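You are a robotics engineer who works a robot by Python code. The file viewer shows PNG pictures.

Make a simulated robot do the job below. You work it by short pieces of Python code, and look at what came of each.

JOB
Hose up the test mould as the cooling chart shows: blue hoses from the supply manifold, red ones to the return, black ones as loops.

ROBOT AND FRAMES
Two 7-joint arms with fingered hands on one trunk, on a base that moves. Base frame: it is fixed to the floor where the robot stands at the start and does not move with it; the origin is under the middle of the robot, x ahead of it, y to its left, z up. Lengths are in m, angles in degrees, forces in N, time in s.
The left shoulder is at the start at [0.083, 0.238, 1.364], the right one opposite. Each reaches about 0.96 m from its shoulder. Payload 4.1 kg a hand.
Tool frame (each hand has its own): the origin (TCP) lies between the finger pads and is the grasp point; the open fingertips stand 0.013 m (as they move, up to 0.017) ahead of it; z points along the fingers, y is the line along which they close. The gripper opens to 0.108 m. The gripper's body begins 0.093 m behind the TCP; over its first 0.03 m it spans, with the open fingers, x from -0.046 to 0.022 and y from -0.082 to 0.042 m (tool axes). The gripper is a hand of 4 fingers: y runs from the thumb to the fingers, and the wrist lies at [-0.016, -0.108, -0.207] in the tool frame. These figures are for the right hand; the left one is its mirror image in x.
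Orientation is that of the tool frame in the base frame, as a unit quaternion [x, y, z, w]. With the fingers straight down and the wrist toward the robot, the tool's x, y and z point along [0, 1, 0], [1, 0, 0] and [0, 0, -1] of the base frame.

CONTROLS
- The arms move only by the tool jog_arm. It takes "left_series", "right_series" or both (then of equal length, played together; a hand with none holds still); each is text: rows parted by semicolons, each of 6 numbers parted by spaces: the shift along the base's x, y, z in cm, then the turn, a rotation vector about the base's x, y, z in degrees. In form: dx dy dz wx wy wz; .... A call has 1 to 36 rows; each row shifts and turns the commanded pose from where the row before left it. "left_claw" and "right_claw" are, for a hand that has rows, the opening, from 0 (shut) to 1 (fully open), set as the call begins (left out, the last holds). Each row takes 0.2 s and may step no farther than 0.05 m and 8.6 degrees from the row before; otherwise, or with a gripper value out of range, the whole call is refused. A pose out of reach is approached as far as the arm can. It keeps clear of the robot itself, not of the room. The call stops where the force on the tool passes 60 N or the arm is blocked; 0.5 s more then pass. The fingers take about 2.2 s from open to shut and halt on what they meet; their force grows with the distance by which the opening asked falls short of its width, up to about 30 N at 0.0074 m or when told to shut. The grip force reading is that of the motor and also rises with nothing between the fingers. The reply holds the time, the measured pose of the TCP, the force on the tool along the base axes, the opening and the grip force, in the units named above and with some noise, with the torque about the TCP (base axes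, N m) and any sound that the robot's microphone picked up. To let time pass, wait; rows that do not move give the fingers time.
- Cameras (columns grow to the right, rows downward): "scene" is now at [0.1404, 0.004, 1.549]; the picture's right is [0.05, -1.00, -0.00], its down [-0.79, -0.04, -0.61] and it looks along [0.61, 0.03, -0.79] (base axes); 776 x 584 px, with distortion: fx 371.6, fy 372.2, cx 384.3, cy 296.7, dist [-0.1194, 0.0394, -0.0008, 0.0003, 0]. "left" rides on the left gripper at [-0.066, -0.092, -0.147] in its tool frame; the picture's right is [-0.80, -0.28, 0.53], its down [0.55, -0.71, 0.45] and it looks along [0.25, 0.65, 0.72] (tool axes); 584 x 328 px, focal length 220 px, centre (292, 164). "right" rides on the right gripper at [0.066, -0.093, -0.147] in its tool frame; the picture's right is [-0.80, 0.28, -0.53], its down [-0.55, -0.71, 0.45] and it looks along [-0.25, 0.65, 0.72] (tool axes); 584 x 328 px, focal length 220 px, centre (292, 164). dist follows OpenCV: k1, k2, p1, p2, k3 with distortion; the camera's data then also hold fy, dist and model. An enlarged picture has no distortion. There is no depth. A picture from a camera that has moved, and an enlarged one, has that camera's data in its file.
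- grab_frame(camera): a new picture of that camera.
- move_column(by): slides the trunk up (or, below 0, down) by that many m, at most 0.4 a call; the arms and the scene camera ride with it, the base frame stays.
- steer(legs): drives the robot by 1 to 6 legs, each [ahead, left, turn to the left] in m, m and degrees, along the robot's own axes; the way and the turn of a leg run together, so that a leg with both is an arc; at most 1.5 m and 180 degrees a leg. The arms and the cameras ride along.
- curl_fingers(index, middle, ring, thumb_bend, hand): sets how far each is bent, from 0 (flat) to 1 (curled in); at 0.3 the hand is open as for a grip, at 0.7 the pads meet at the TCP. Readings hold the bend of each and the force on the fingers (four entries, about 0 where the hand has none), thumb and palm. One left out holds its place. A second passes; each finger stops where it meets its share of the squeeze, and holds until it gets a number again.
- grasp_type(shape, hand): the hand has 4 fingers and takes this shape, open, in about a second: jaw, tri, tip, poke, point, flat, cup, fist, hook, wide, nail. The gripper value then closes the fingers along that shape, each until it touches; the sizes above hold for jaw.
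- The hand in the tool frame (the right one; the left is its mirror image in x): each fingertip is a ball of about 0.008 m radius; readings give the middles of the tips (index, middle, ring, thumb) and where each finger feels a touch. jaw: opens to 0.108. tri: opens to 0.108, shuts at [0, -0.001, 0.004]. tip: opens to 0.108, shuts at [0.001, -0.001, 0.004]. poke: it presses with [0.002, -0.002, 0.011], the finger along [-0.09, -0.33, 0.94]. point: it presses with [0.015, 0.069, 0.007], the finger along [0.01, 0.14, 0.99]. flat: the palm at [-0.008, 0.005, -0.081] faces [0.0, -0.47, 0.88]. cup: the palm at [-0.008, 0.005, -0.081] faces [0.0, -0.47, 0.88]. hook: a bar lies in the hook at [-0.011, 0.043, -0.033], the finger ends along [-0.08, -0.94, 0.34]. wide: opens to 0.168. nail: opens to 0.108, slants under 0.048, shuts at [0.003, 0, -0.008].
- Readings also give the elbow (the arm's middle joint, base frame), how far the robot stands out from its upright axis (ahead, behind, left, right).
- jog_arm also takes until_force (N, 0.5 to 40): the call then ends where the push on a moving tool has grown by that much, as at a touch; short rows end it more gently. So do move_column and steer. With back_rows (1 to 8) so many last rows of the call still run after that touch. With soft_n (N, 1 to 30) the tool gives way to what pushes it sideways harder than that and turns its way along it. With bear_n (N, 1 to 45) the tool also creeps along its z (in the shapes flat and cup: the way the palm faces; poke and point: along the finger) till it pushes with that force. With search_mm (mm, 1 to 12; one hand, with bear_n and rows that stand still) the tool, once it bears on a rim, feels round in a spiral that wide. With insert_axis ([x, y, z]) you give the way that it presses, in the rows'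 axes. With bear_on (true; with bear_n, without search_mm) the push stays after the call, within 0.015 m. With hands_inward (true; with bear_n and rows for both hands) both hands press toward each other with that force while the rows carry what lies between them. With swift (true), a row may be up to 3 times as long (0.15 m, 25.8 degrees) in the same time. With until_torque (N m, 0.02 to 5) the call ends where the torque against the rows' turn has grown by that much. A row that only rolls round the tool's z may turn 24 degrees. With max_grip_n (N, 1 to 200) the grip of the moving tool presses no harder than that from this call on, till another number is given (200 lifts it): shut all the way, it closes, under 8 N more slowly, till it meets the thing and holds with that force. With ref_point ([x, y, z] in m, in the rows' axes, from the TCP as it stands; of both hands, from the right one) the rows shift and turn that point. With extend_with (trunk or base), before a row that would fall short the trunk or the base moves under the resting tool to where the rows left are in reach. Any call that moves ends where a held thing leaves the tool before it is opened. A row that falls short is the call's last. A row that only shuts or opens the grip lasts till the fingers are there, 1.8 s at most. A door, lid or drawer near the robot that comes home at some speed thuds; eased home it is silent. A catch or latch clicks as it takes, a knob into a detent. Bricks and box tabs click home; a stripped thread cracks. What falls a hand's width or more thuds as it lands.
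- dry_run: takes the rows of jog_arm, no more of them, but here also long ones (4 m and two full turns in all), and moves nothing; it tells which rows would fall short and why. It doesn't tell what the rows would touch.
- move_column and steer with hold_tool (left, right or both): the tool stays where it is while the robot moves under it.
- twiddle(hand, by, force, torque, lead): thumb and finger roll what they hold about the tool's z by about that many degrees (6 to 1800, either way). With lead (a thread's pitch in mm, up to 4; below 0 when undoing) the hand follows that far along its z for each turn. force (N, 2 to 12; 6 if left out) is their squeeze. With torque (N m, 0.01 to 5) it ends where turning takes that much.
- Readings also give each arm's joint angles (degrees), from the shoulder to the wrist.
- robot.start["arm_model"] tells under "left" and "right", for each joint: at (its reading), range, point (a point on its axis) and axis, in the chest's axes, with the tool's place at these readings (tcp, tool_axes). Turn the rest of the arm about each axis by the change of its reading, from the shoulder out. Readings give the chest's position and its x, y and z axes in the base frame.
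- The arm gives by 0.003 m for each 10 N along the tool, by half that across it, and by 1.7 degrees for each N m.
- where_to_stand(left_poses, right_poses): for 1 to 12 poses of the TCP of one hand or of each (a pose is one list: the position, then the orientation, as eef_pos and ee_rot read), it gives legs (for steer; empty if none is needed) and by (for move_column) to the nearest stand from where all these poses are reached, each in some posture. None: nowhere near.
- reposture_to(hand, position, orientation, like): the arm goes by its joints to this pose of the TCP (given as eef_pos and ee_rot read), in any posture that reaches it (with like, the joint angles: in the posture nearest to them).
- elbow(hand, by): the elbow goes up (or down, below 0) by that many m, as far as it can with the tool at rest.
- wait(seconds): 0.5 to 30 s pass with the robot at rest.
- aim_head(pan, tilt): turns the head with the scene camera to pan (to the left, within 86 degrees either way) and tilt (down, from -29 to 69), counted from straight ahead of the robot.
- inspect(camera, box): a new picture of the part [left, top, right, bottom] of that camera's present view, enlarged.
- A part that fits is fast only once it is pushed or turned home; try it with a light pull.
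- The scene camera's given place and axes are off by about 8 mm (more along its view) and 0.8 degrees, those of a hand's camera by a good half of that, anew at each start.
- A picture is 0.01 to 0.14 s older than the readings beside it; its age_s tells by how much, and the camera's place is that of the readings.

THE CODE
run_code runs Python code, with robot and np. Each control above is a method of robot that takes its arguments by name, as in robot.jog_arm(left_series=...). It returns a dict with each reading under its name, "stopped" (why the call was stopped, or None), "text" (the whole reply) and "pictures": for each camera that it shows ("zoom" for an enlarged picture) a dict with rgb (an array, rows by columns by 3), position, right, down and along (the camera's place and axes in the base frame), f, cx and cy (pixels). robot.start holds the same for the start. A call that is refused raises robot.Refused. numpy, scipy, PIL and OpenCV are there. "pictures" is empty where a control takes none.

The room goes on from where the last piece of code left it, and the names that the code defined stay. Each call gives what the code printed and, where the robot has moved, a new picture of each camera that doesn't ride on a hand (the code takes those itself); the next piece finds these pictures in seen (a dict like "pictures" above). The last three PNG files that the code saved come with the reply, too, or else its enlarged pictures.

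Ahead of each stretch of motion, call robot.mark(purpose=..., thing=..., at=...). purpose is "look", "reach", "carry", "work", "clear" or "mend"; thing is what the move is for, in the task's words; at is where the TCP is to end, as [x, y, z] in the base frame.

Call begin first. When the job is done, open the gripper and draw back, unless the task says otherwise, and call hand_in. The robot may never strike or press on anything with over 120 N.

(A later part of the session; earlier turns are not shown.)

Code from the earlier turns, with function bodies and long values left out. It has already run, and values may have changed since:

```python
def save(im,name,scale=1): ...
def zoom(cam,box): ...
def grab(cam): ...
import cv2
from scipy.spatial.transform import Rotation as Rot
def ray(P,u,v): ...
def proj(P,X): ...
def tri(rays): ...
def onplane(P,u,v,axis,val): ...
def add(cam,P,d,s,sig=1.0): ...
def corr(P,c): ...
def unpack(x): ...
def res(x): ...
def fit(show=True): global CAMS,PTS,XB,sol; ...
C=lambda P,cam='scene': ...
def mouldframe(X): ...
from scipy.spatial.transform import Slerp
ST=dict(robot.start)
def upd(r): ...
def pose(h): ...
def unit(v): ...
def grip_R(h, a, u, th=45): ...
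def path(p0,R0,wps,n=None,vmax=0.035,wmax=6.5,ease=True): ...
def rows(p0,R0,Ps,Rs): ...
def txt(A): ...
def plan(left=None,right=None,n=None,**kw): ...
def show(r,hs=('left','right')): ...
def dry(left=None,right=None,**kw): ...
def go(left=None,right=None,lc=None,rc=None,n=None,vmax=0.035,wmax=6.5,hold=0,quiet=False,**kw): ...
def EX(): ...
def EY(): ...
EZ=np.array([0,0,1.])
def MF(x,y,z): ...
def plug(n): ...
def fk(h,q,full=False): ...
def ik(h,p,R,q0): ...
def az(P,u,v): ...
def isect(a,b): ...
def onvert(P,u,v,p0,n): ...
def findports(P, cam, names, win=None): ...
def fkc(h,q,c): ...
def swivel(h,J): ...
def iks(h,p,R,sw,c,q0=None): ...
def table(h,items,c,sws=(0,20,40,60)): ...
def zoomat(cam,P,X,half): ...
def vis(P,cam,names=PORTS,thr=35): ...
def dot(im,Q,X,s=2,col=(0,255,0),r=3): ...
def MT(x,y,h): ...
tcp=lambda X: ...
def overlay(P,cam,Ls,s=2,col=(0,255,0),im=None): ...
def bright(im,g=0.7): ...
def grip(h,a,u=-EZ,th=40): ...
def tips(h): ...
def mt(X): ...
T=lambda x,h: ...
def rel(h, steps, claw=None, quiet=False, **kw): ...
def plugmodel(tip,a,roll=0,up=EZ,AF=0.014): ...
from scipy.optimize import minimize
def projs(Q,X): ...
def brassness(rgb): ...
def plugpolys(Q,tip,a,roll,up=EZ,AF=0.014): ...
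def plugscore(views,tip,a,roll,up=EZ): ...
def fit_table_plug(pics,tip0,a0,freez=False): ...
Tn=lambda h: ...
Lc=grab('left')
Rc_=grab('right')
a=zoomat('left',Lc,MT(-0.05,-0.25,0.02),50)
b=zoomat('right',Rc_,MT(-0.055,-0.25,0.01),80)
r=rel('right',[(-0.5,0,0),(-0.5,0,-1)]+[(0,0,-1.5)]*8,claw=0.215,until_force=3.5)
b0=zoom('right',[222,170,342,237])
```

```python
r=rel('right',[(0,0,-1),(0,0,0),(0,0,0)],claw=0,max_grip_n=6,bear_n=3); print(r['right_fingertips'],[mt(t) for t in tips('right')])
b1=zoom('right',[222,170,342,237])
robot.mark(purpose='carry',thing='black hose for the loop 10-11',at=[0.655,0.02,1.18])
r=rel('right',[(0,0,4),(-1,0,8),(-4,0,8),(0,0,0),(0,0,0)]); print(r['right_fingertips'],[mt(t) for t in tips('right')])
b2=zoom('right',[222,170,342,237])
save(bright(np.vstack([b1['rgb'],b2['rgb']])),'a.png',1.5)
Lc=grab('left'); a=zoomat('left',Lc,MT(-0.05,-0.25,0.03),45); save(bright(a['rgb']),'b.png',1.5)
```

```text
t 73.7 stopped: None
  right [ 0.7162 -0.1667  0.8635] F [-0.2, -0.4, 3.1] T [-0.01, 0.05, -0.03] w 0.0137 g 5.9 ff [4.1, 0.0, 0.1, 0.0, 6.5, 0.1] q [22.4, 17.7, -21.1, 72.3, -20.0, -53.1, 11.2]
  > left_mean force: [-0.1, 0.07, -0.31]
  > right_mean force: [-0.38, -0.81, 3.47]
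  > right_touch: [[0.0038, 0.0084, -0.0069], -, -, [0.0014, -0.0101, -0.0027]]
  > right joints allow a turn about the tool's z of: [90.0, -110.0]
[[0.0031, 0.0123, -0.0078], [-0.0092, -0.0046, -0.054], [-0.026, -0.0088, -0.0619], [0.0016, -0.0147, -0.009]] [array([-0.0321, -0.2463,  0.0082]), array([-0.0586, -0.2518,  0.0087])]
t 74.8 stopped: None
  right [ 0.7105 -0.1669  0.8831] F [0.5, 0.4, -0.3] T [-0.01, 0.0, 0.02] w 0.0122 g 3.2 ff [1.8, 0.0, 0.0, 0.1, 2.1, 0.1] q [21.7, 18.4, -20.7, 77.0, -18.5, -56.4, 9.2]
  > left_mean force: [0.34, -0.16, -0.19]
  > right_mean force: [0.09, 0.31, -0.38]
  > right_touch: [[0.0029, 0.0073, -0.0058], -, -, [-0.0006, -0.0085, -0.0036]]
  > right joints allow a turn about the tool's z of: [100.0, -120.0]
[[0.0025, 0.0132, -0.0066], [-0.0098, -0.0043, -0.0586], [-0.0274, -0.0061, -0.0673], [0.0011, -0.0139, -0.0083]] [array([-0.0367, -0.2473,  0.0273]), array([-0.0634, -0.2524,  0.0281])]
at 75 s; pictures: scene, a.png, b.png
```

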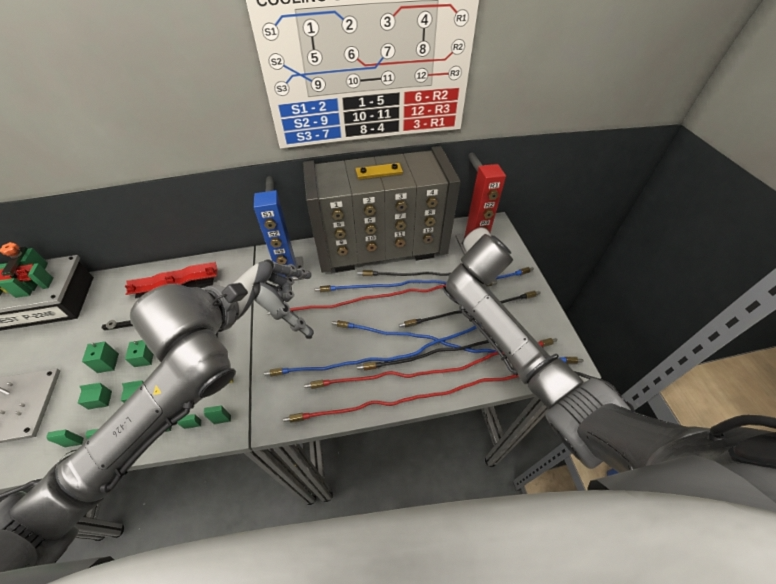

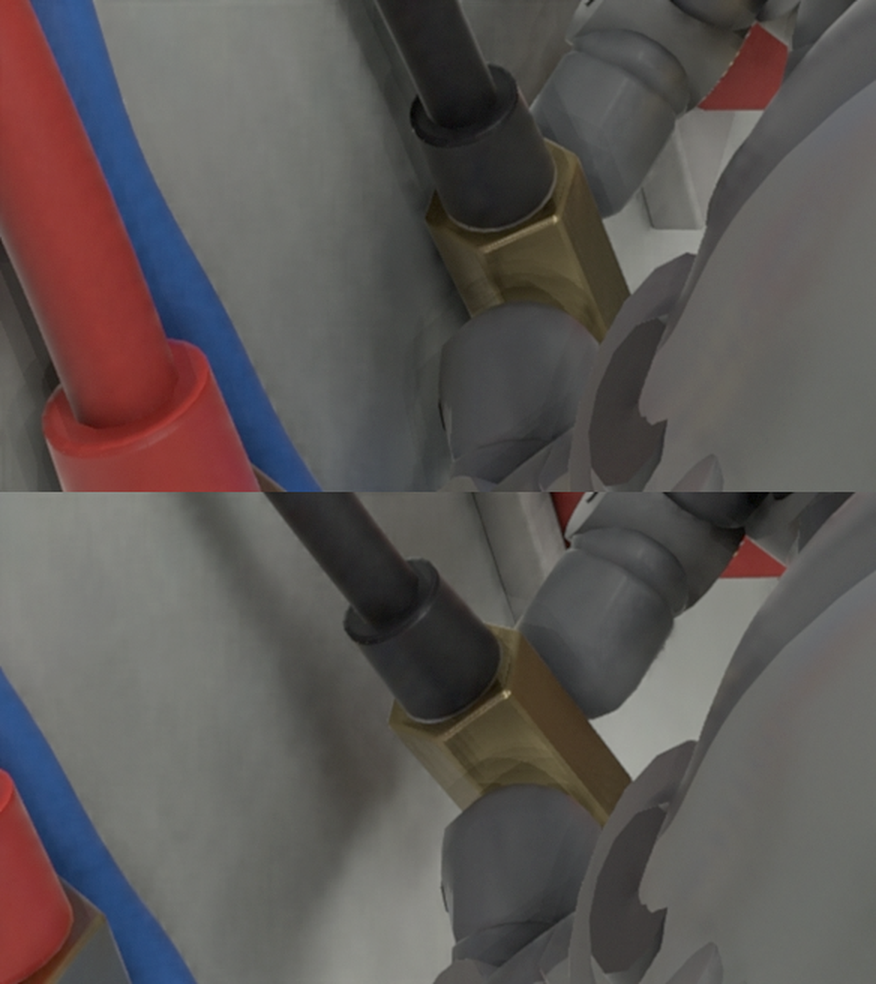

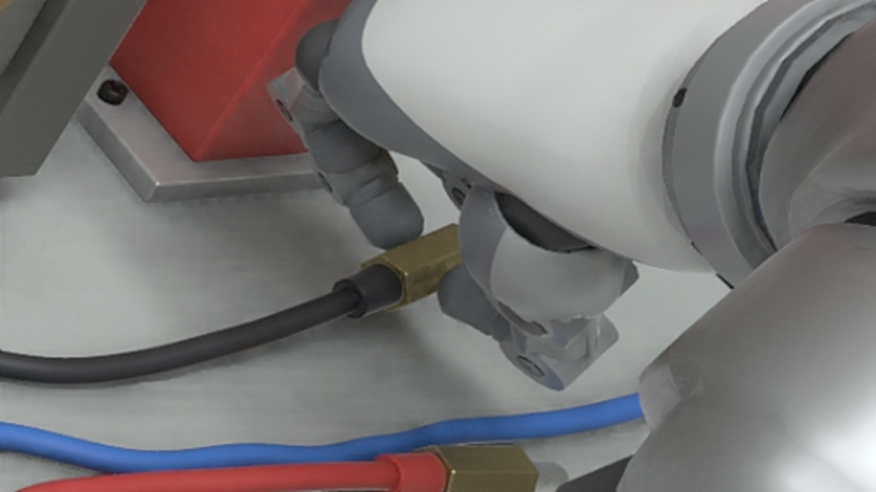

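```python
r=rel('right',[(0,0,0)]*4,claw=0,max_grip_n=14); print(r['right_fingertips'],[mt(t) for t in tips('right')])
b1=zoom('right',[222,170,342,237])
save(bright(np.vstack([b2['rgb'],b1['rgb']])),'a.png',1.5)
```

```text
t 75.7 stopped: None
  right [ 0.7106 -0.1669  0.883 ] F [0.1, -0.1, -0.4] T [0.03, -0.01, 0.03] w 0.009 g 6.8 ff [4.9, 0.1, 0.1, 0.1, 5.2, 0.0] q [21.7, 18.4, -20.7, 77.0, -18.6, -56.5, 9.2]
  > left_mean force: [-0.02, 0.14, 0.06]
  > right_mean force: [-0.22, 0.14, -0.42]
  > right_touch: [[0.0016, 0.0082, -0.0036], -, -, [-0.0017, -0.0076, -0.002]]
  > right joints allow a turn about the tool's z of: [100.0, -120.0]
[[0.0035, 0.0114, -0.0074], [-0.0093, -0.0033, -0.0628], [-0.0267, -0.0036, -0.0694], [0.0011, -0.0139, -0.0083]] [array([-0.0386, -0.2464,  0.0271]), array([-0.0633, -0.2524,  0.028 ])]
at 76 s; pictures: scene, a.png
```

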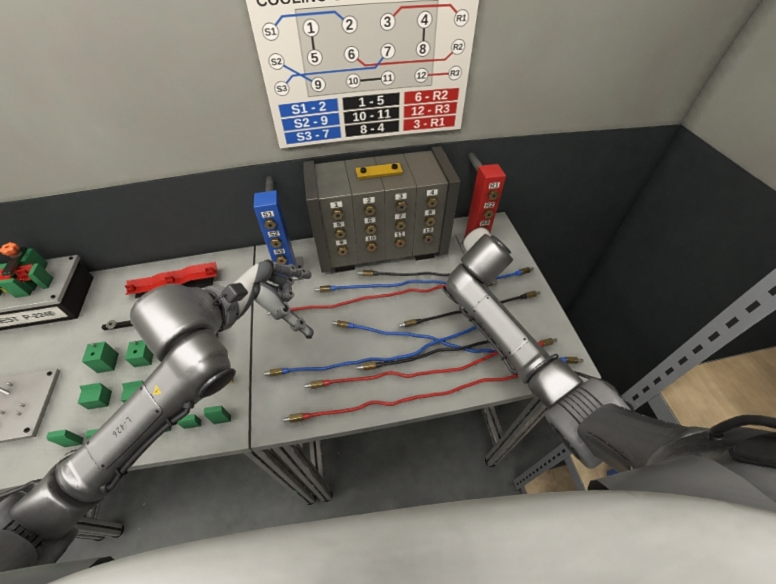

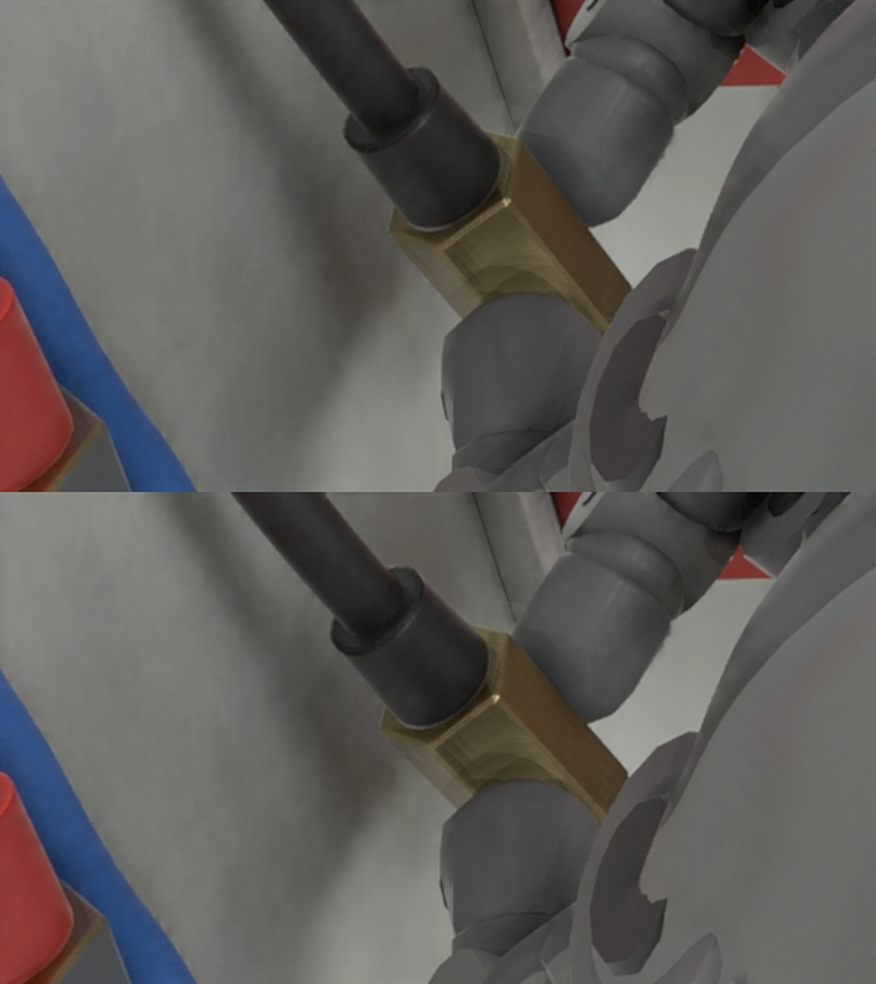

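```python
r=upd(robot.wait(seconds=1.5)); show(r,['right']); print(r['right_fingertips'],r['right_bend'])
b2=zoom('right',[222,170,342,237])
save(bright(np.vstack([b1['rgb'],b2['rgb']])),'a.png',1.5)
Lc=grab('left'); a=zoomat('left',Lc,MT(-0.05,-0.25,0.03),40); save(bright(a['rgb']),'b.png',2)
```

```text
t 77.2 stopped: None
  right [ 0.7105 -0.1669  0.883 ] F [0.0, -0.7, 0.1] T [0.0, 0.01, -0.04] w 0.009 g 6.1 ff [4.9, 0.0, 0.0, 0.0, 5.3, 0.0] q [21.7, 18.4, -20.7, 76.9, -18.6, -56.5, 9.2]
  > left_mean force: [-0.23, 0.05, 0.02]
  > right_mean force: [-0.18, 0.16, -0.13]
  > right_touch: [[0.002, 0.0084, -0.0044], -, -, [-0.0003, -0.0081, -0.002]]
[[0.0035, 0.0114, -0.0074], [-0.0093, -0.0033, -0.0628], [-0.027, -0.0042, -0.0708], [0.0011, -0.0139, -0.0083]] [0.72, 1.0, 1.0, 0.29]
at 77 s; pictures: scene, a.png, b.png
```

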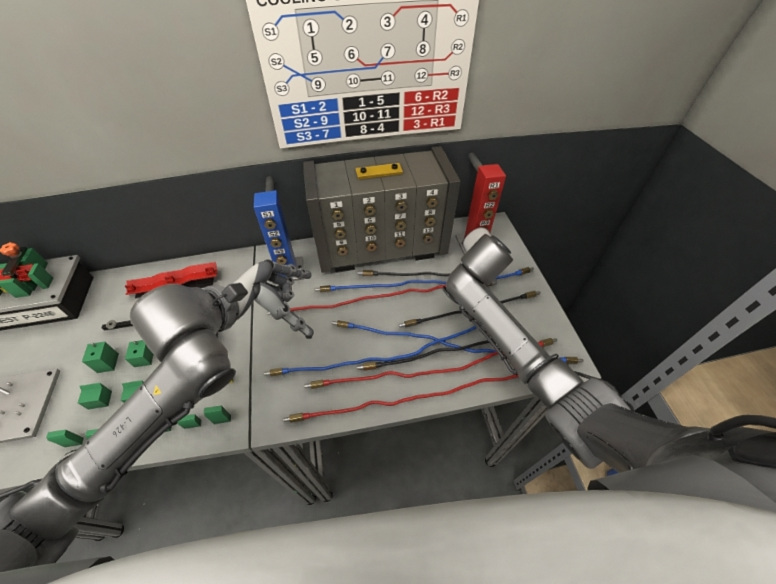

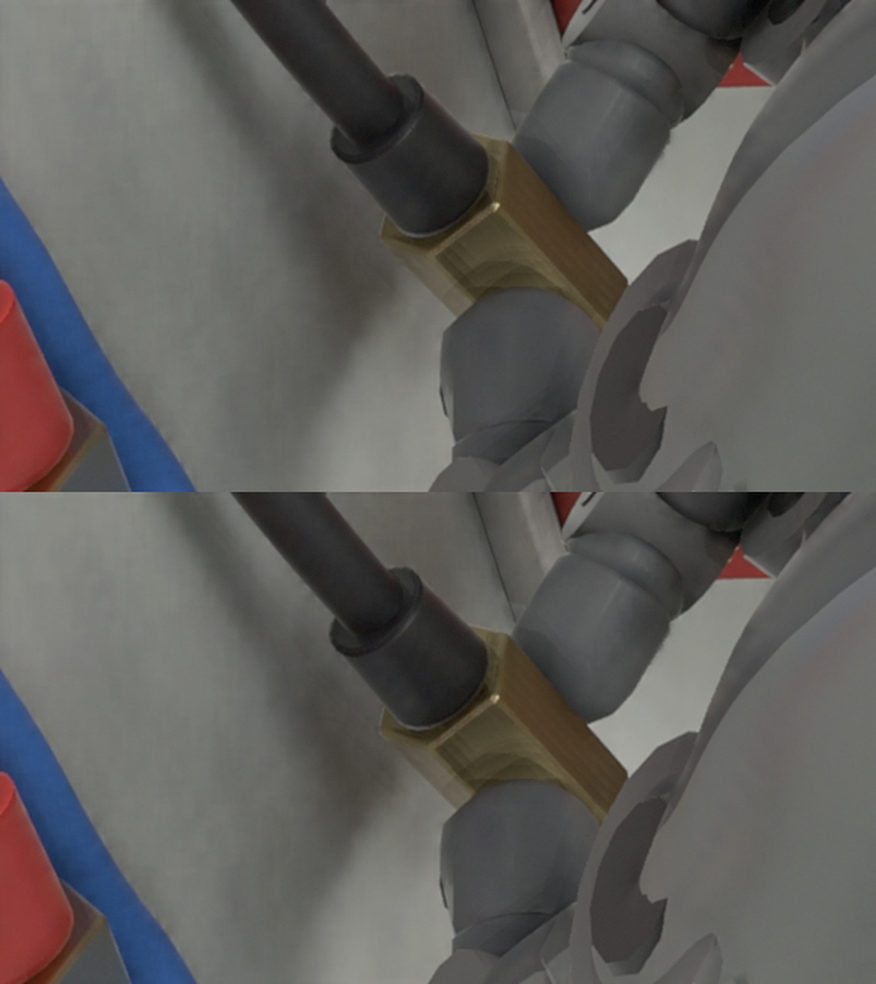

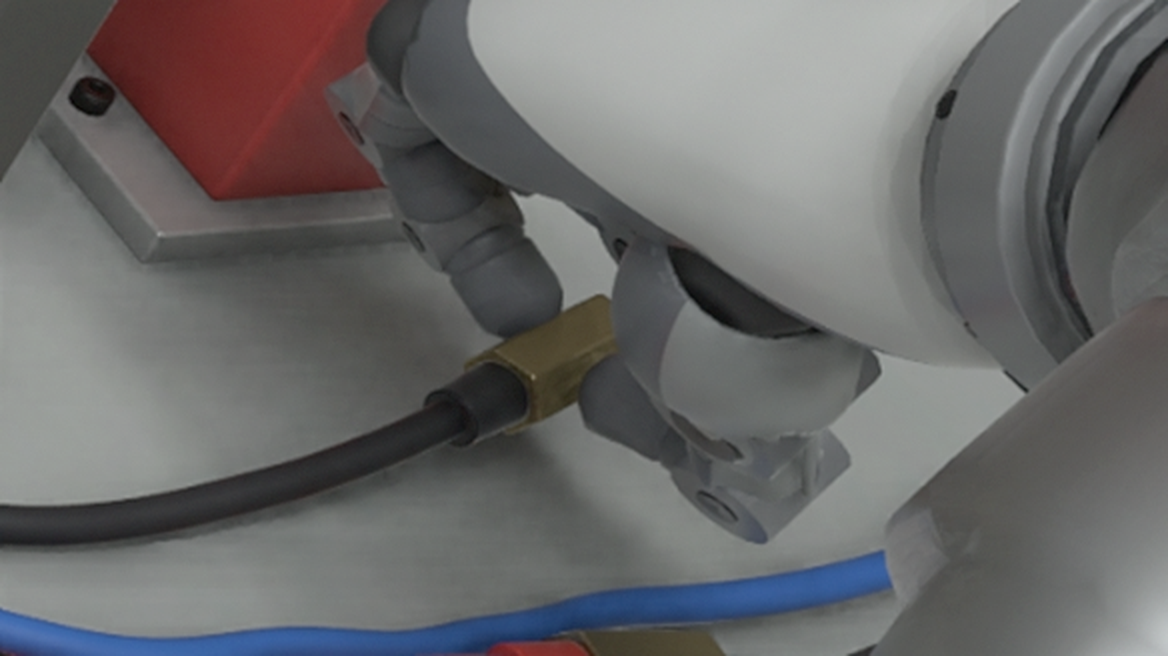

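```python
p,R=pose('right')
pit=np.radians(65); aU=EX()*np.cos(pit)+EZ*np.sin(pit)
R_up=grip('right',aU,EX()*np.sin(pit)-EZ*np.cos(pit),th=35)
S_=Slerp([0,1],Rot.concatenate([R,R_up]))
W=[((0.685,-0.135,0.95),S_(0.12)),((0.65,-0.07,1.06),S_(0.42)),((0.63,0.0,1.17),S_(0.75)),((0.62,0.03,1.28),R_up)]
robot.mark(purpose='carry',thing='black hose for the loop 10-11',at=[0.62,0.03,1.28])
r=dry(right=W,vmax=0.022)
q=np.array(ST['right_joint angles'])
for w in W:
    q,e=ik('right',np.array(w[0]),w[1],q); print(q.round(),round(e,1),fk('right',q,True)[2][3][0])
```

```text
25 rows: every row is in reach
right fingertips at the last pose, as now bent (base frame): [[0.614, 0.041, 1.276], [0.558, 0.02, 1.278], [0.547, 0.018, 1.294], [0.614, 0.015, 1.277]]
[ 17.  21. -24.  93. -21. -58.   4.] 0.0 [ 0.2045 -0.1656  1.0238]
[ 11.  30. -31. 112. -29. -48.  -3.] 0.0 [ 0.1631 -0.2182  1.0323]
[ 13.  40. -35. 120. -32. -29.  -9.] 0.0 [ 0.1732 -0.2763  1.0732]
[ 22.  54. -35. 123. -29. -11. -10.] 0.0 [ 0.2128 -0.3344  1.1532]
at 77 s; pictures: scene
```

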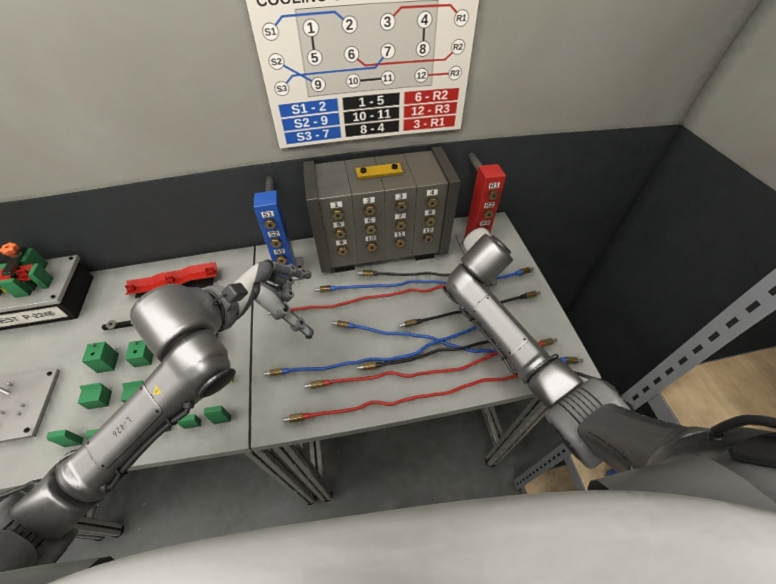

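```python
fw=Rot.from_rotvec(EZ*np.radians(-20)).apply(EX())
aU=fw*np.cos(pit)+EZ*np.sin(pit); R_up=grip('right',aU,fw*np.sin(pit)-EZ*np.cos(pit),th=35)
S_=Slerp([0,1],Rot.concatenate([R,R_up]))
W=[((0.685,-0.135,0.95),S_(0.12)),((0.655,-0.06,1.06),S_(0.42)),((0.635,0.03,1.17),S_(0.75)),((0.625,0.085,1.28),R_up)]
q=np.array(ST['right_joint angles'])
for w in W:
    q,e=ik('right',np.array(w[0]),w[1],q); J=fk('right',q,True)[2]; print(q.round(),round(e,1),J[3][0],J[6][0])
r=upd(robot.grasp_type(shape='tri',hand='left')); print(r['left_fingertips'])
RLh=grip_R('left',-EZ,-EY(),25)
r=go(left=[((0.59,0.24,0.99),RLh)],right=W,vmax=0.022,lc=0.45,hold=4); print(r['right_elbow'],r['right_fingertips'],r['left_fingertips'])
Lc=grab('left');Rc_=grab('right'); b=zoom('right',[222,170,342,237])
save(np.vstack([Lc['rgb'],Rc_['rgb']]),'a.png',1.5); save(bright(b['rgb']),'b.png',1.2)
```

```text
[ 17.  20. -24.  92. -23. -61.   5.] 0.0 [ 0.2107 -0.1575  1.0236] [ 0.5659 -0.0686  1.0679]
[ 15.  24. -33. 109. -34. -59.  -3.] 0.0 [ 0.1886 -0.1809  1.0235] [ 0.4971 -0.009   1.1305]
[ 19.  29. -42. 119. -40. -53. -13.] 0.0 [ 0.2155 -0.2051  1.0452] [0.4559 0.0408 1.1882]
[ 31.  37. -47. 126. -34. -49. -23.] 0.0 [ 0.2785 -0.239   1.1042] [0.4479 0.0544 1.2655]
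[[-0.0079, 0.0621, 0.0031], [0.0099, 0.0541, 0.0043], [0.0278, -0.0081, -0.0602], [0.0076, -0.0612, 0.002]]
t 84.6 stopped: None
  left [0.5892 0.241  0.9915] F [-0.9, 0.2, -0.2] T [0.05, -0.01, -0.02] w 0.0485 g 0.0 ff [0.0, 0.0, 0.1, 0.1, 0.0, 0.0] q [13.5, 30.9, -35.9, 110.0, 37.7, -29.9, 69.7]
  right [0.6258 0.0851 1.2791] F [-0.3, 0.2, -0.6] T [0.01, 0.03, -0.01] w 0.0074 g 14.2 ff [11.3, 0.0, 0.0, 0.0, 11.7, 0.0] q [30.6, 37.1, -47.2, 127.1, -33.1, -49.4, -23.6]
  > left_mean force: [-0.25, 0.07, 0.21]
  > right_mean force: [0.0, 0.19, -0.77]
  > right_touch: [[-0.0012, 0.0081, -0.0009], -, -, [-0.0028, -0.0064, -0.0012]]
  > left joints allow a turn about the tool's z of: [360.0, -130.0]
  > right joints allow a turn about the tool's z of: [40.0, -200.0]
  err left [-0.8  1.   1.5] 0.14
  err right [ 0.8  0.1 -0.9] 0.27
[0.2788, -0.2386, 1.1044] [[0.0022, 0.0118, -0.0067], [-0.0092, -0.0029, -0.0639], [-0.027, -0.0042, -0.0708], [0.0011, -0.0133, -0.0083]] [[-0.0089, 0.0313, 0.0039], [0.0092, 0.0322, 0.004], [0.0278, -0.0081, -0.0602], [0.0032, -0.0331, 0.0033]]
at 85 s; pictures: scene, a.png, b.png
```

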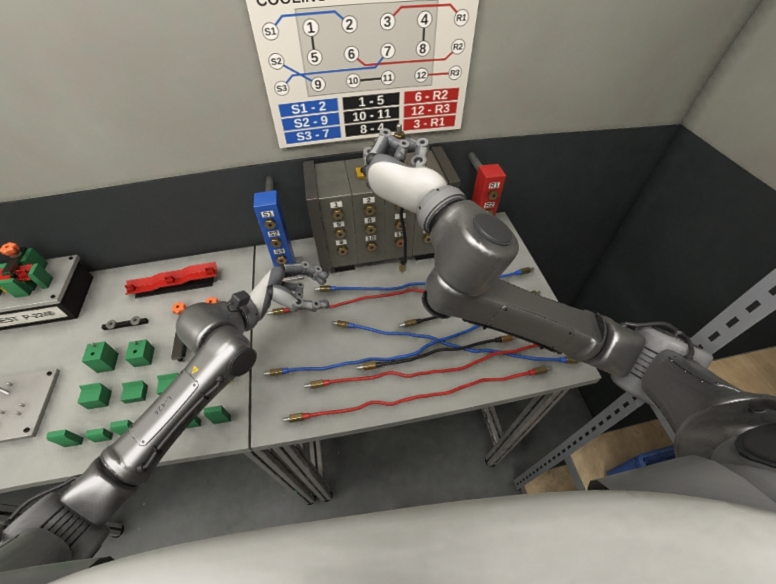

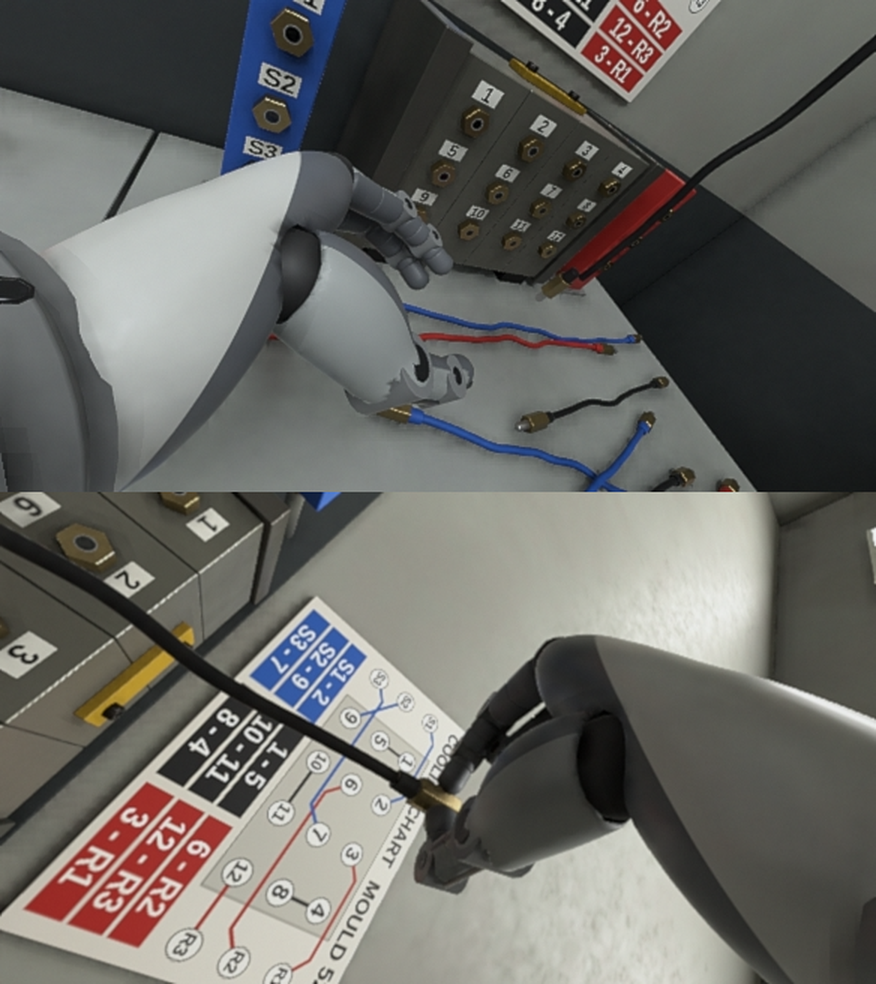

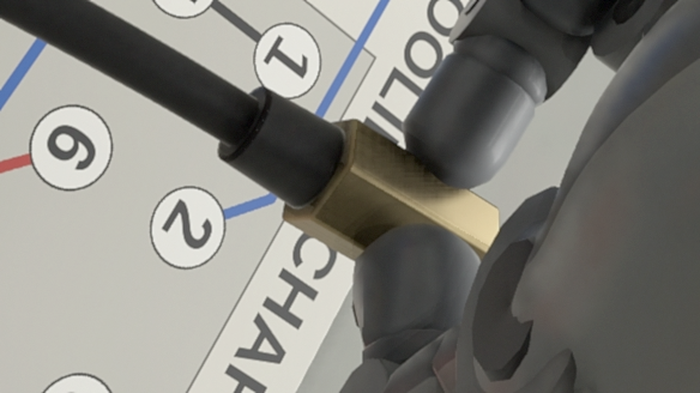

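```python
S3=grab('scene');Lc=grab('left')
X,e=tri([ray(C(S3),403,268),ray(C(Lc,'left'),555/1.5,286/1.5)]); print(X,e)
c=zoomat('scene',S3,X,45); a=zoomat('left',Lc,X,40)
save(bright(c['rgb']),'a.png',1.3); save(bright(a['rgb']),'b.png',2)
```

```text
[0.6572 0.0669 0.9602] [0.0040976436346986484, 0.004097643634698379]
at 88 s; pictures: a.png, b.png
```

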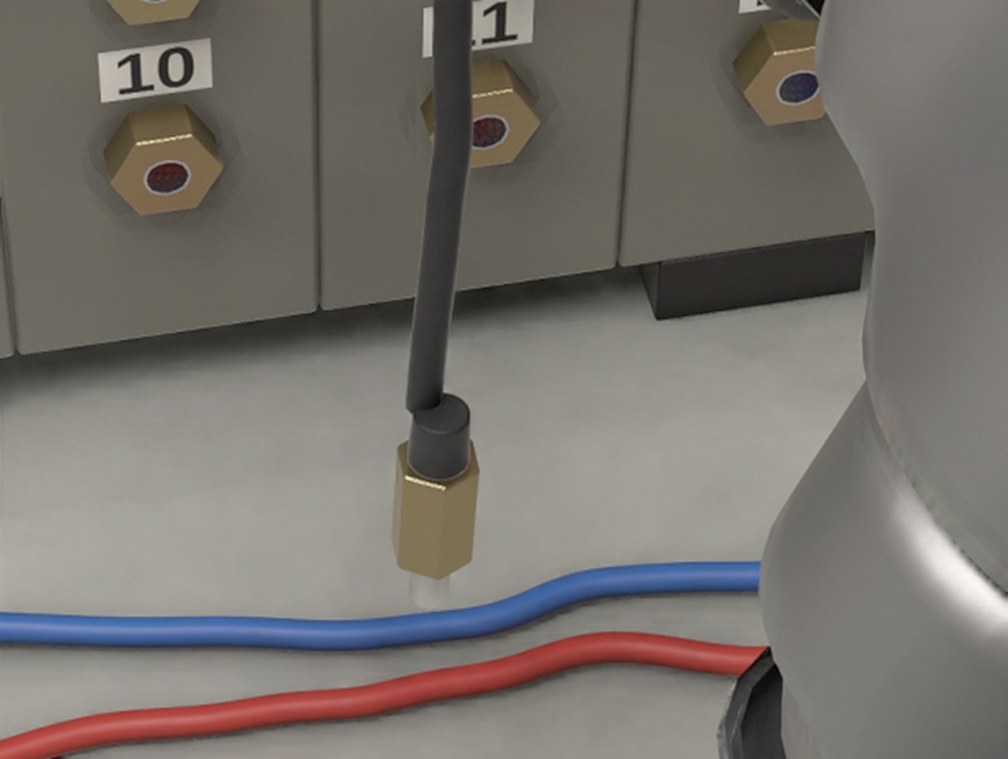

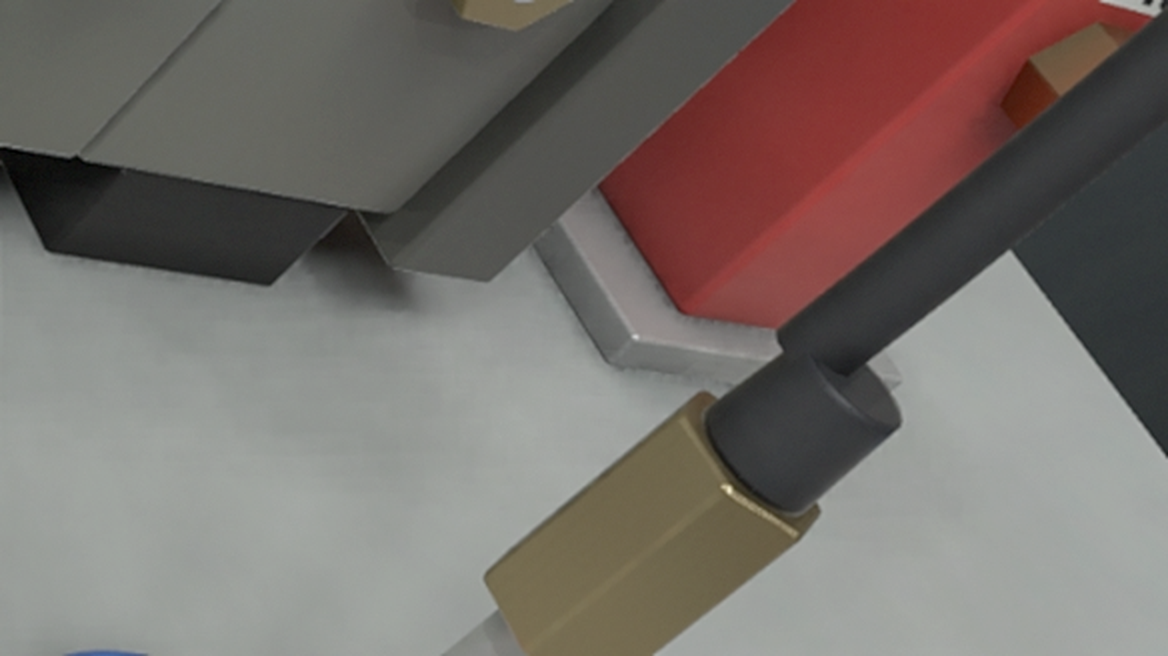

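```python
def blob(P,cam,X,rad=0.03):
    Q=C(P,cam); B=(brassness(P['rgb'])>0).astype(np.uint8); n,lab,st,ce=cv2.connectedComponentsWithStats(B)
    c=proj(Q,X); pxm=Q['f']/((X-Q['position'])@Q['along']); best=None
    for i in range(1,n):
        if st[i,4]>0.00012*pxm**2:
            d=np.linalg.norm(ce[i]-c)/pxm
            if d<rad and (best is None or d<best[0]): best=(d,ce[i])
    return None if best is None else best[1]
def locate(X,cams=('scene','left')):
    rs=[]
    for cam in cams:
        P=seenP[cam]; z=zoomat(cam,P,X,65); u=blob(z,cam,X,0.035)
        if u is None: return None
        rs.append(ray(C(z,cam),*u))
    return tri(rs)
seenP={'scene':S3,'left':Lc}
for i in range(8):
    r=upd(robot.wait(seconds=0.5)); print(r['time'],locate(X))
```

```text
91.9 (array([0.6297, 0.0867, 0.9621]), [0.002255092055415173, 0.00225509205541519])
92.5 (array([0.6312, 0.0701, 0.9655]), [0.0007238752243524549, 0.0007238752243526354])
93.1 (array([0.6372, 0.0874, 0.9729]), [0.004543483810290957, 0.0045434838102907955])
93.7 (array([0.6284, 0.0779, 0.9636]), [0.0002804624252646908, 0.00028046242526479965])
94.3 (array([0.6309, 0.0811, 0.9829]), [0.007470163954368172, 0.007470163954368515])
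94.9 (array([0.6331, 0.0815, 0.9646]), [0.0006500580693693364, 0.0006500580693693409])
95.5 (array([0.6327, 0.0786, 0.9648]), [0.0002055414685710055, 0.00020554146857090666])
96.1 (array([0.6291, 0.0828, 0.9823]), [0.008052010091043758, 0.008052010091043817])
at 96 s; pictures: scene, 220_zoom.png, 222_zoom.png, 223_zoom.png
```

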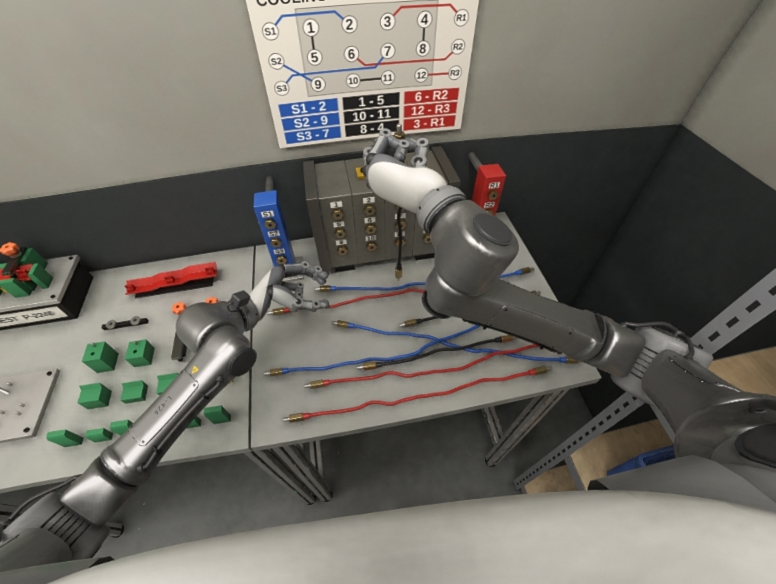

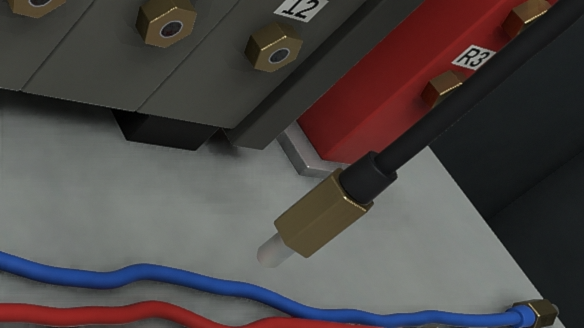

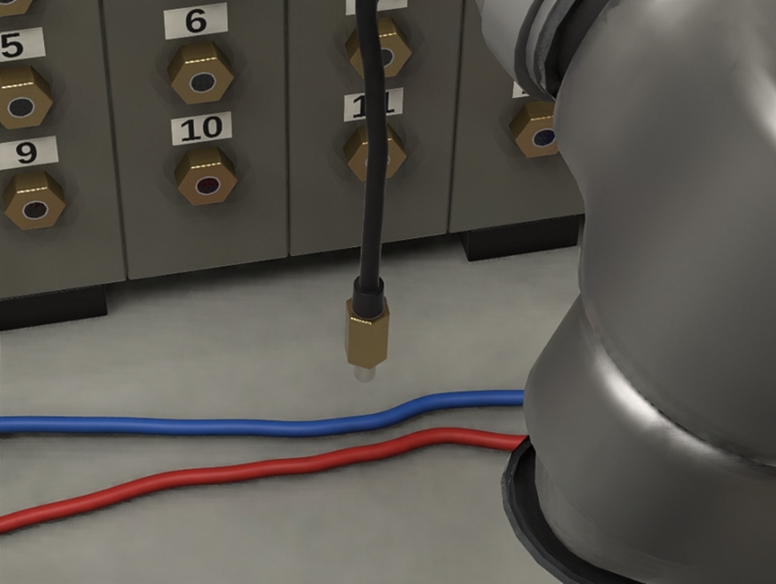

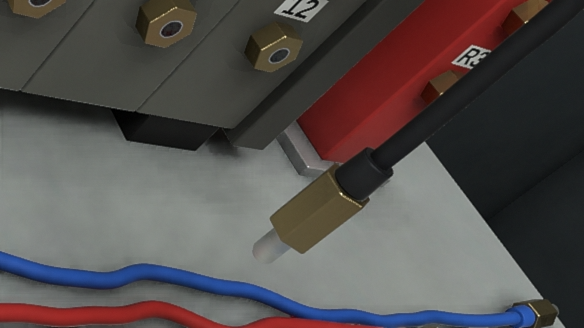

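```python
def fit_plug(pics,c0,a0,up,roll0=None,steps=(5,1.5),prior=None,quiet=False):
    views=[(C(P,cam),brassness(P['rgb'])) for P,cam in pics]
    a0=unit(a0);v=unit(up-a0*(up@a0));w=np.cross(a0,v)
    def mk(x):
        a=unit(a0+0.03*(x[3]*v+x[4]*w)); c=c0+x[:3]*1e-3; return c+a*0.027,a,x[5]*0.05
    f=lambda x:-plugscore(views,*mk(x),up)+(prior(*mk(x)) if prior else 0)
    x=np.zeros(6); x[5]=(roll0 or 0)/0.05
    nm=lambda x,st,it:minimize(f,x,method='Nelder-Mead',options={'initial_simplex':np.vstack([x,x+np.eye(6)*st]),'xatol':0.1,'fatol':0.1,'maxfev':it}).x
    x=nm(x,steps[0],250)
    if roll0 is None:
        sc=[(f(np.r_[x[:5],r_/0.05]),r_) for r_ in np.radians(np.arange(-30,30,7.5))]; x[5]=min(sc)[1]/0.05
    x=nm(x,steps[1],300); x=nm(x,steps[1]*0.7,200)
    t,a,ro=mk(x); ro=(ro+np.pi/6)%(np.pi/3)-np.pi/6
    if not quiet: print('centre',t-a*0.027,'axis',a,'roll',round(np.degrees(ro),1),'score',round(-f(x)))
    return t,a,ro
import time
r=upd(robot.wait(seconds=1.0))
X=np.array([0.631,0.080,0.9645])
c=zoomat('scene',S3,X,65); a=zoomat('left',Lc,X,48)
t0_=time.time(); tH,aH,roH=fit_plug([(c,'scene'),(a,'left')],X,-EZ,EY()); print(time.time()-t0_)
Ls=plugmodel(tH,aH,roH,EY())
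save(bright(overlay(a,'left',Ls)),'a.png'); im=overlay(c,'scene',Ls,3); u=proj(C(c),X)*3; save(bright(im[int(u[1])-300:int(u[1])+300,int(u[0])-300:int(u[0])+300]),'b.png')
```

```text
centre [0.6342 0.0791 0.967 ] axis [ 0.0361 -0.0223 -0.9991] roll -3.3 score 730
1.3510923385620117
at 97 s; pictures: scene, a.png, b.png
```

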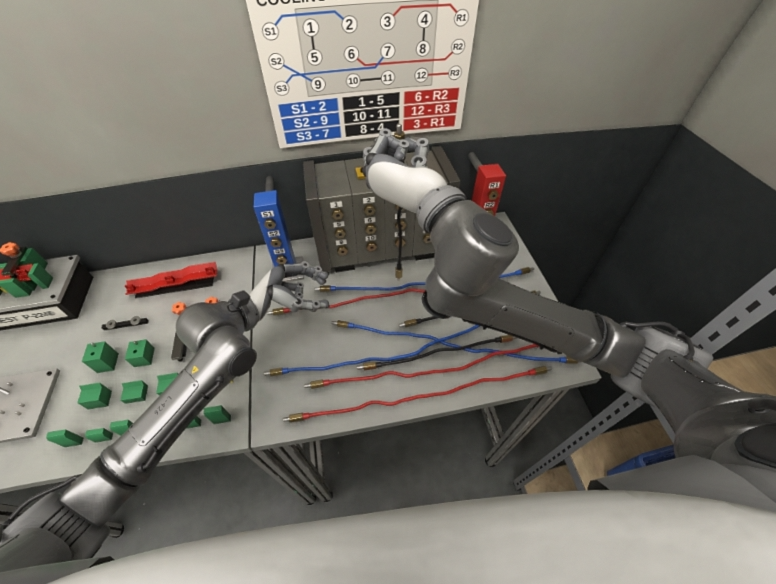

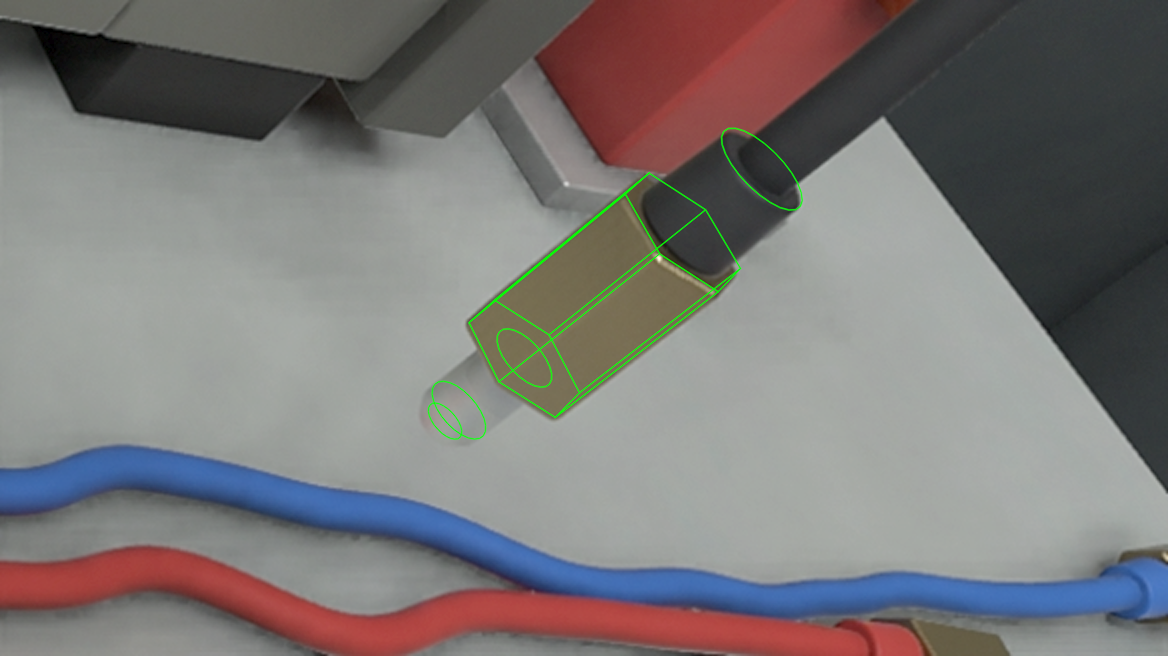

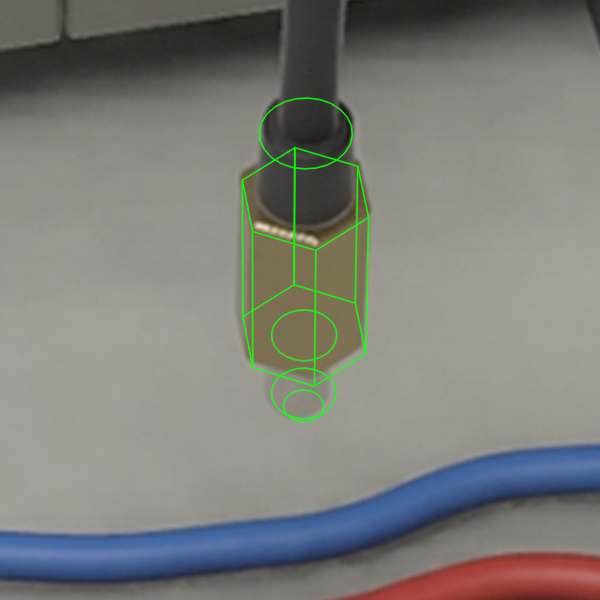

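```python
def flats(a,roll,up):
    a=unit(a);v=unit(up-a*(up@a));w=np.cross(a,v)
    return [np.cos(roll+np.pi/6+k*np.pi/3)*w+np.sin(roll+np.pi/6+k*np.pi/3)*v for k in range(6)]
THG=24; DG=0.0345; ZG=0.001
def tri_pose(h,tip,a,roll,up,ypref,th=None):
    n=max(flats(a,roll,up),key=lambda f:f@ypref)
    u=np.cross(a,n)*(1 if h=='left' else -1)
    R=grip_R(h,a,u,th or THG); assert R.apply([0,1,0])@n>0.99
    return tip-a*DG-R.apply([0,0,ZG]),R,u
pG,RG,uG=tri_pose('left',tH,aH,roH,EY(),unit([1,0.4,0])); print(pG,uG)
robot.mark(purpose='reach',thing='hanging plug of the black hose',at=list(pG))
r=go(left=[(pG-uG*0.06,RG),(pG-uG*0.022,RG,0.02)],lc=0.36)
Lc=grab('left'); c=zoomat('scene',S3,X,65); a=zoomat('left',Lc,X,60)
tH,aH,roH=fit_plug([(c,'scene'),(a,'left')],tH-aH*0.027,aH,EY(),roH,steps=(2,1))
Ls=plugmodel(tH,aH,roH,EY())
save(bright(overlay(a,'left',Ls)),'a.png'); save(bright(c['rgb']),'b.png'); print(ST['left_fingertips'])
```

```text
[0.6335 0.0801 0.9749] [ 0.4884 -0.8718  0.0371]
t 100.2 stopped: None
  left [0.6247 0.0993 0.9726] F [-0.5, 1.0, 0.3] T [0.01, -0.02, 0.0] w 0.0368 g 0.0 ff [0.0, 0.0, 0.0, 0.1, 0.0, 0.1] q [20.9, 12.5, -55.2, 87.3, -42.1, -39.1, 147.3]
  > right_touch: [[-0.0008, 0.008, -0.0019], -, -, [-0.0027, -0.0069, -0.0008]]
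  > left joints allow a turn about the tool's z of: [20.0, -110.0]
  err left [ 1.9321  0.0374 -1.4648] 0.26
centre [0.639  0.0791 0.9634] axis [ 0.014   0.0109 -0.9998] roll -2.8 score 739
[[-0.009, 0.0268, 0.0041], [0.0081, 0.027, 0.0038], [0.0278, -0.0081, -0.0602], [0.0025, -0.0275, 0.0028]]
at 100 s; pictures: scene, a.png, b.png
```

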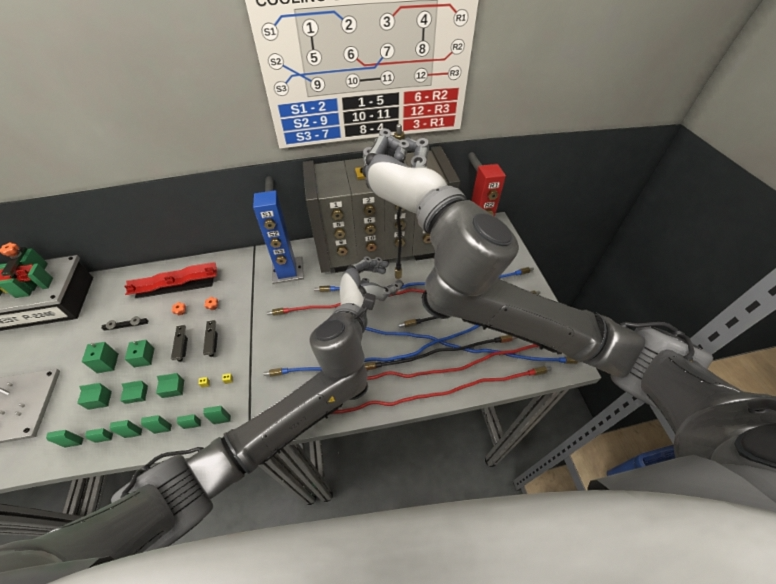

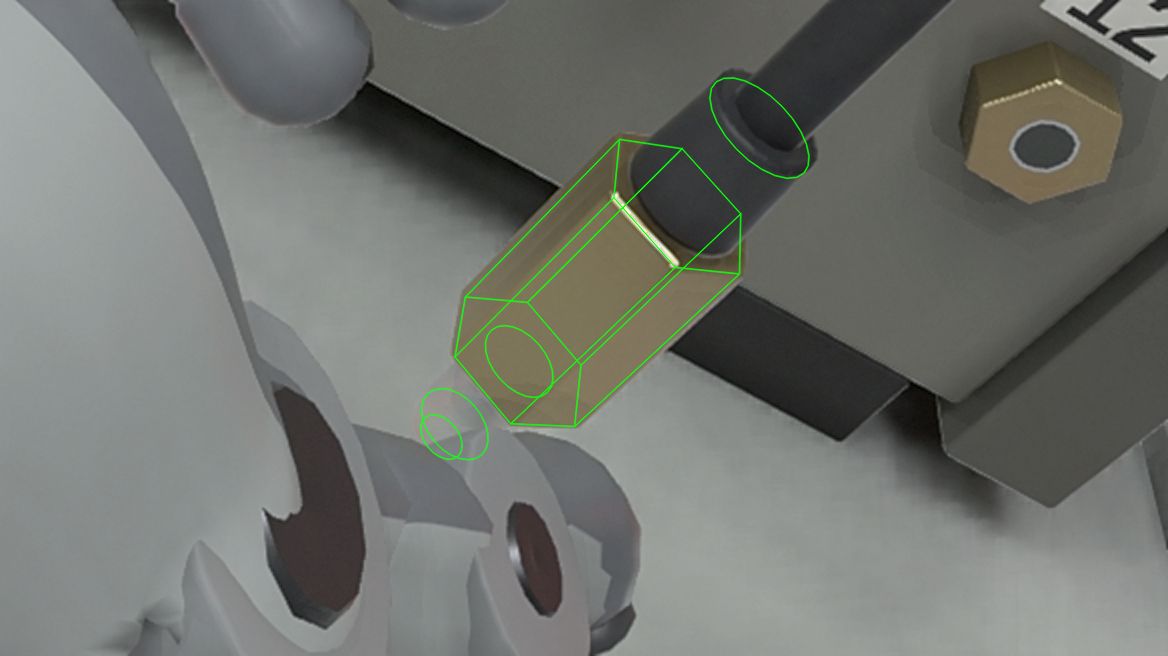

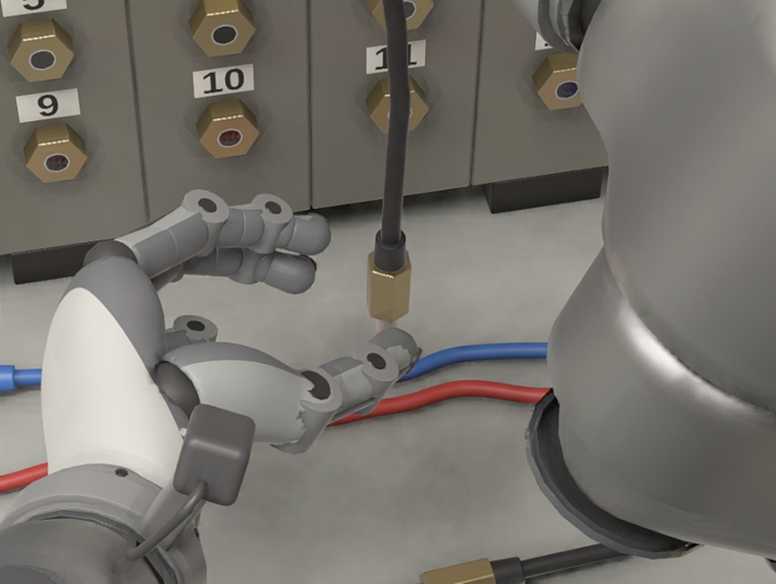

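```python
tH,aH,roH=fit_plug([(c,'scene'),(a,'left')],tH-aH*0.027,aH,EY(),roH,steps=(2,1),prior=lambda t,a_,ro:((t[2]-a_[2]*0.027-0.9668)*1000)**2*20)
pG,RG,uG=tri_pose('left',tH,aH,roH,EY(),unit([1,0.4,0]))
r=go(left=[(pG,RG)],vmax=0.01,lc=0.27)
r=rel('left',[(0,0,0)]*3,claw=0); print(r['left_fingertips'])
Lc=grab('left'); c=zoomat('scene',S3,X,65); a=zoom('left',[232,165,362,238])
save(bright(a['rgb']),'a.png',2); save(bright(c['rgb']),'b.png')
```

```text
centre [0.6365 0.0801 0.9662] axis [ 0.0283  0.0109 -0.9995] roll -0.7 score 695
t 101.5 stopped: None
  left [0.6352 0.0799 0.9752] F [-0.2, -0.3, 0.1] T [-0.01, 0.01, 0.0] w 0.03 g 0.0 ff [0.0, 0.1, 0.0, 0.0, 0.0, 0.0] q [22.6, 8.6, -55.2, 84.7, -41.1, -43.4, 145.3]
  > right_touch: [[-0.0013, 0.0081, -0.0024], -, -, [-0.0029, -0.0069, -0.0014]]
  > left joints allow a turn about the tool's z of: [30.0, -60.0]
  err left [-0.5911 -0.8905  1.1191] 0.56
t 103.2 stopped: None
  left [0.6352 0.08   0.9753] F [-2.0, 0.0, 0.6] T [0.02, -0.05, 0.01] w 0.01 g 30.1 ff [10.9, 15.0, 0.0, 0.0, 24.2, 0.0] q [22.6, 8.7, -55.2, 84.7, -41.1, -43.4, 145.3]
  > left_mean force: [0.03, 0.03, 0.1]
  > left_touch: [[-0.0069, 0.0067, -0.0025], [0.0103, 0.0066, 0.0039], -, [0.0004, -0.0053, 0.001]]
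  > right_mean force: [-0.14, 0.0, -0.58]
  > right_touch: [[-0.0016, 0.0084, -0.0022], -, -, [-0.0032, -0.0072, -0.0008]]
  > left joints allow a turn about the tool's z of: [30.0, -60.0]
[[-0.0079, 0.0085, 0.0032], [0.0116, 0.0105, 0.0049], [0.0274, -0.0082, -0.0627], [-0.001, -0.0119, 0.0021]]
at 103 s; pictures: scene, a.png, b.png
```

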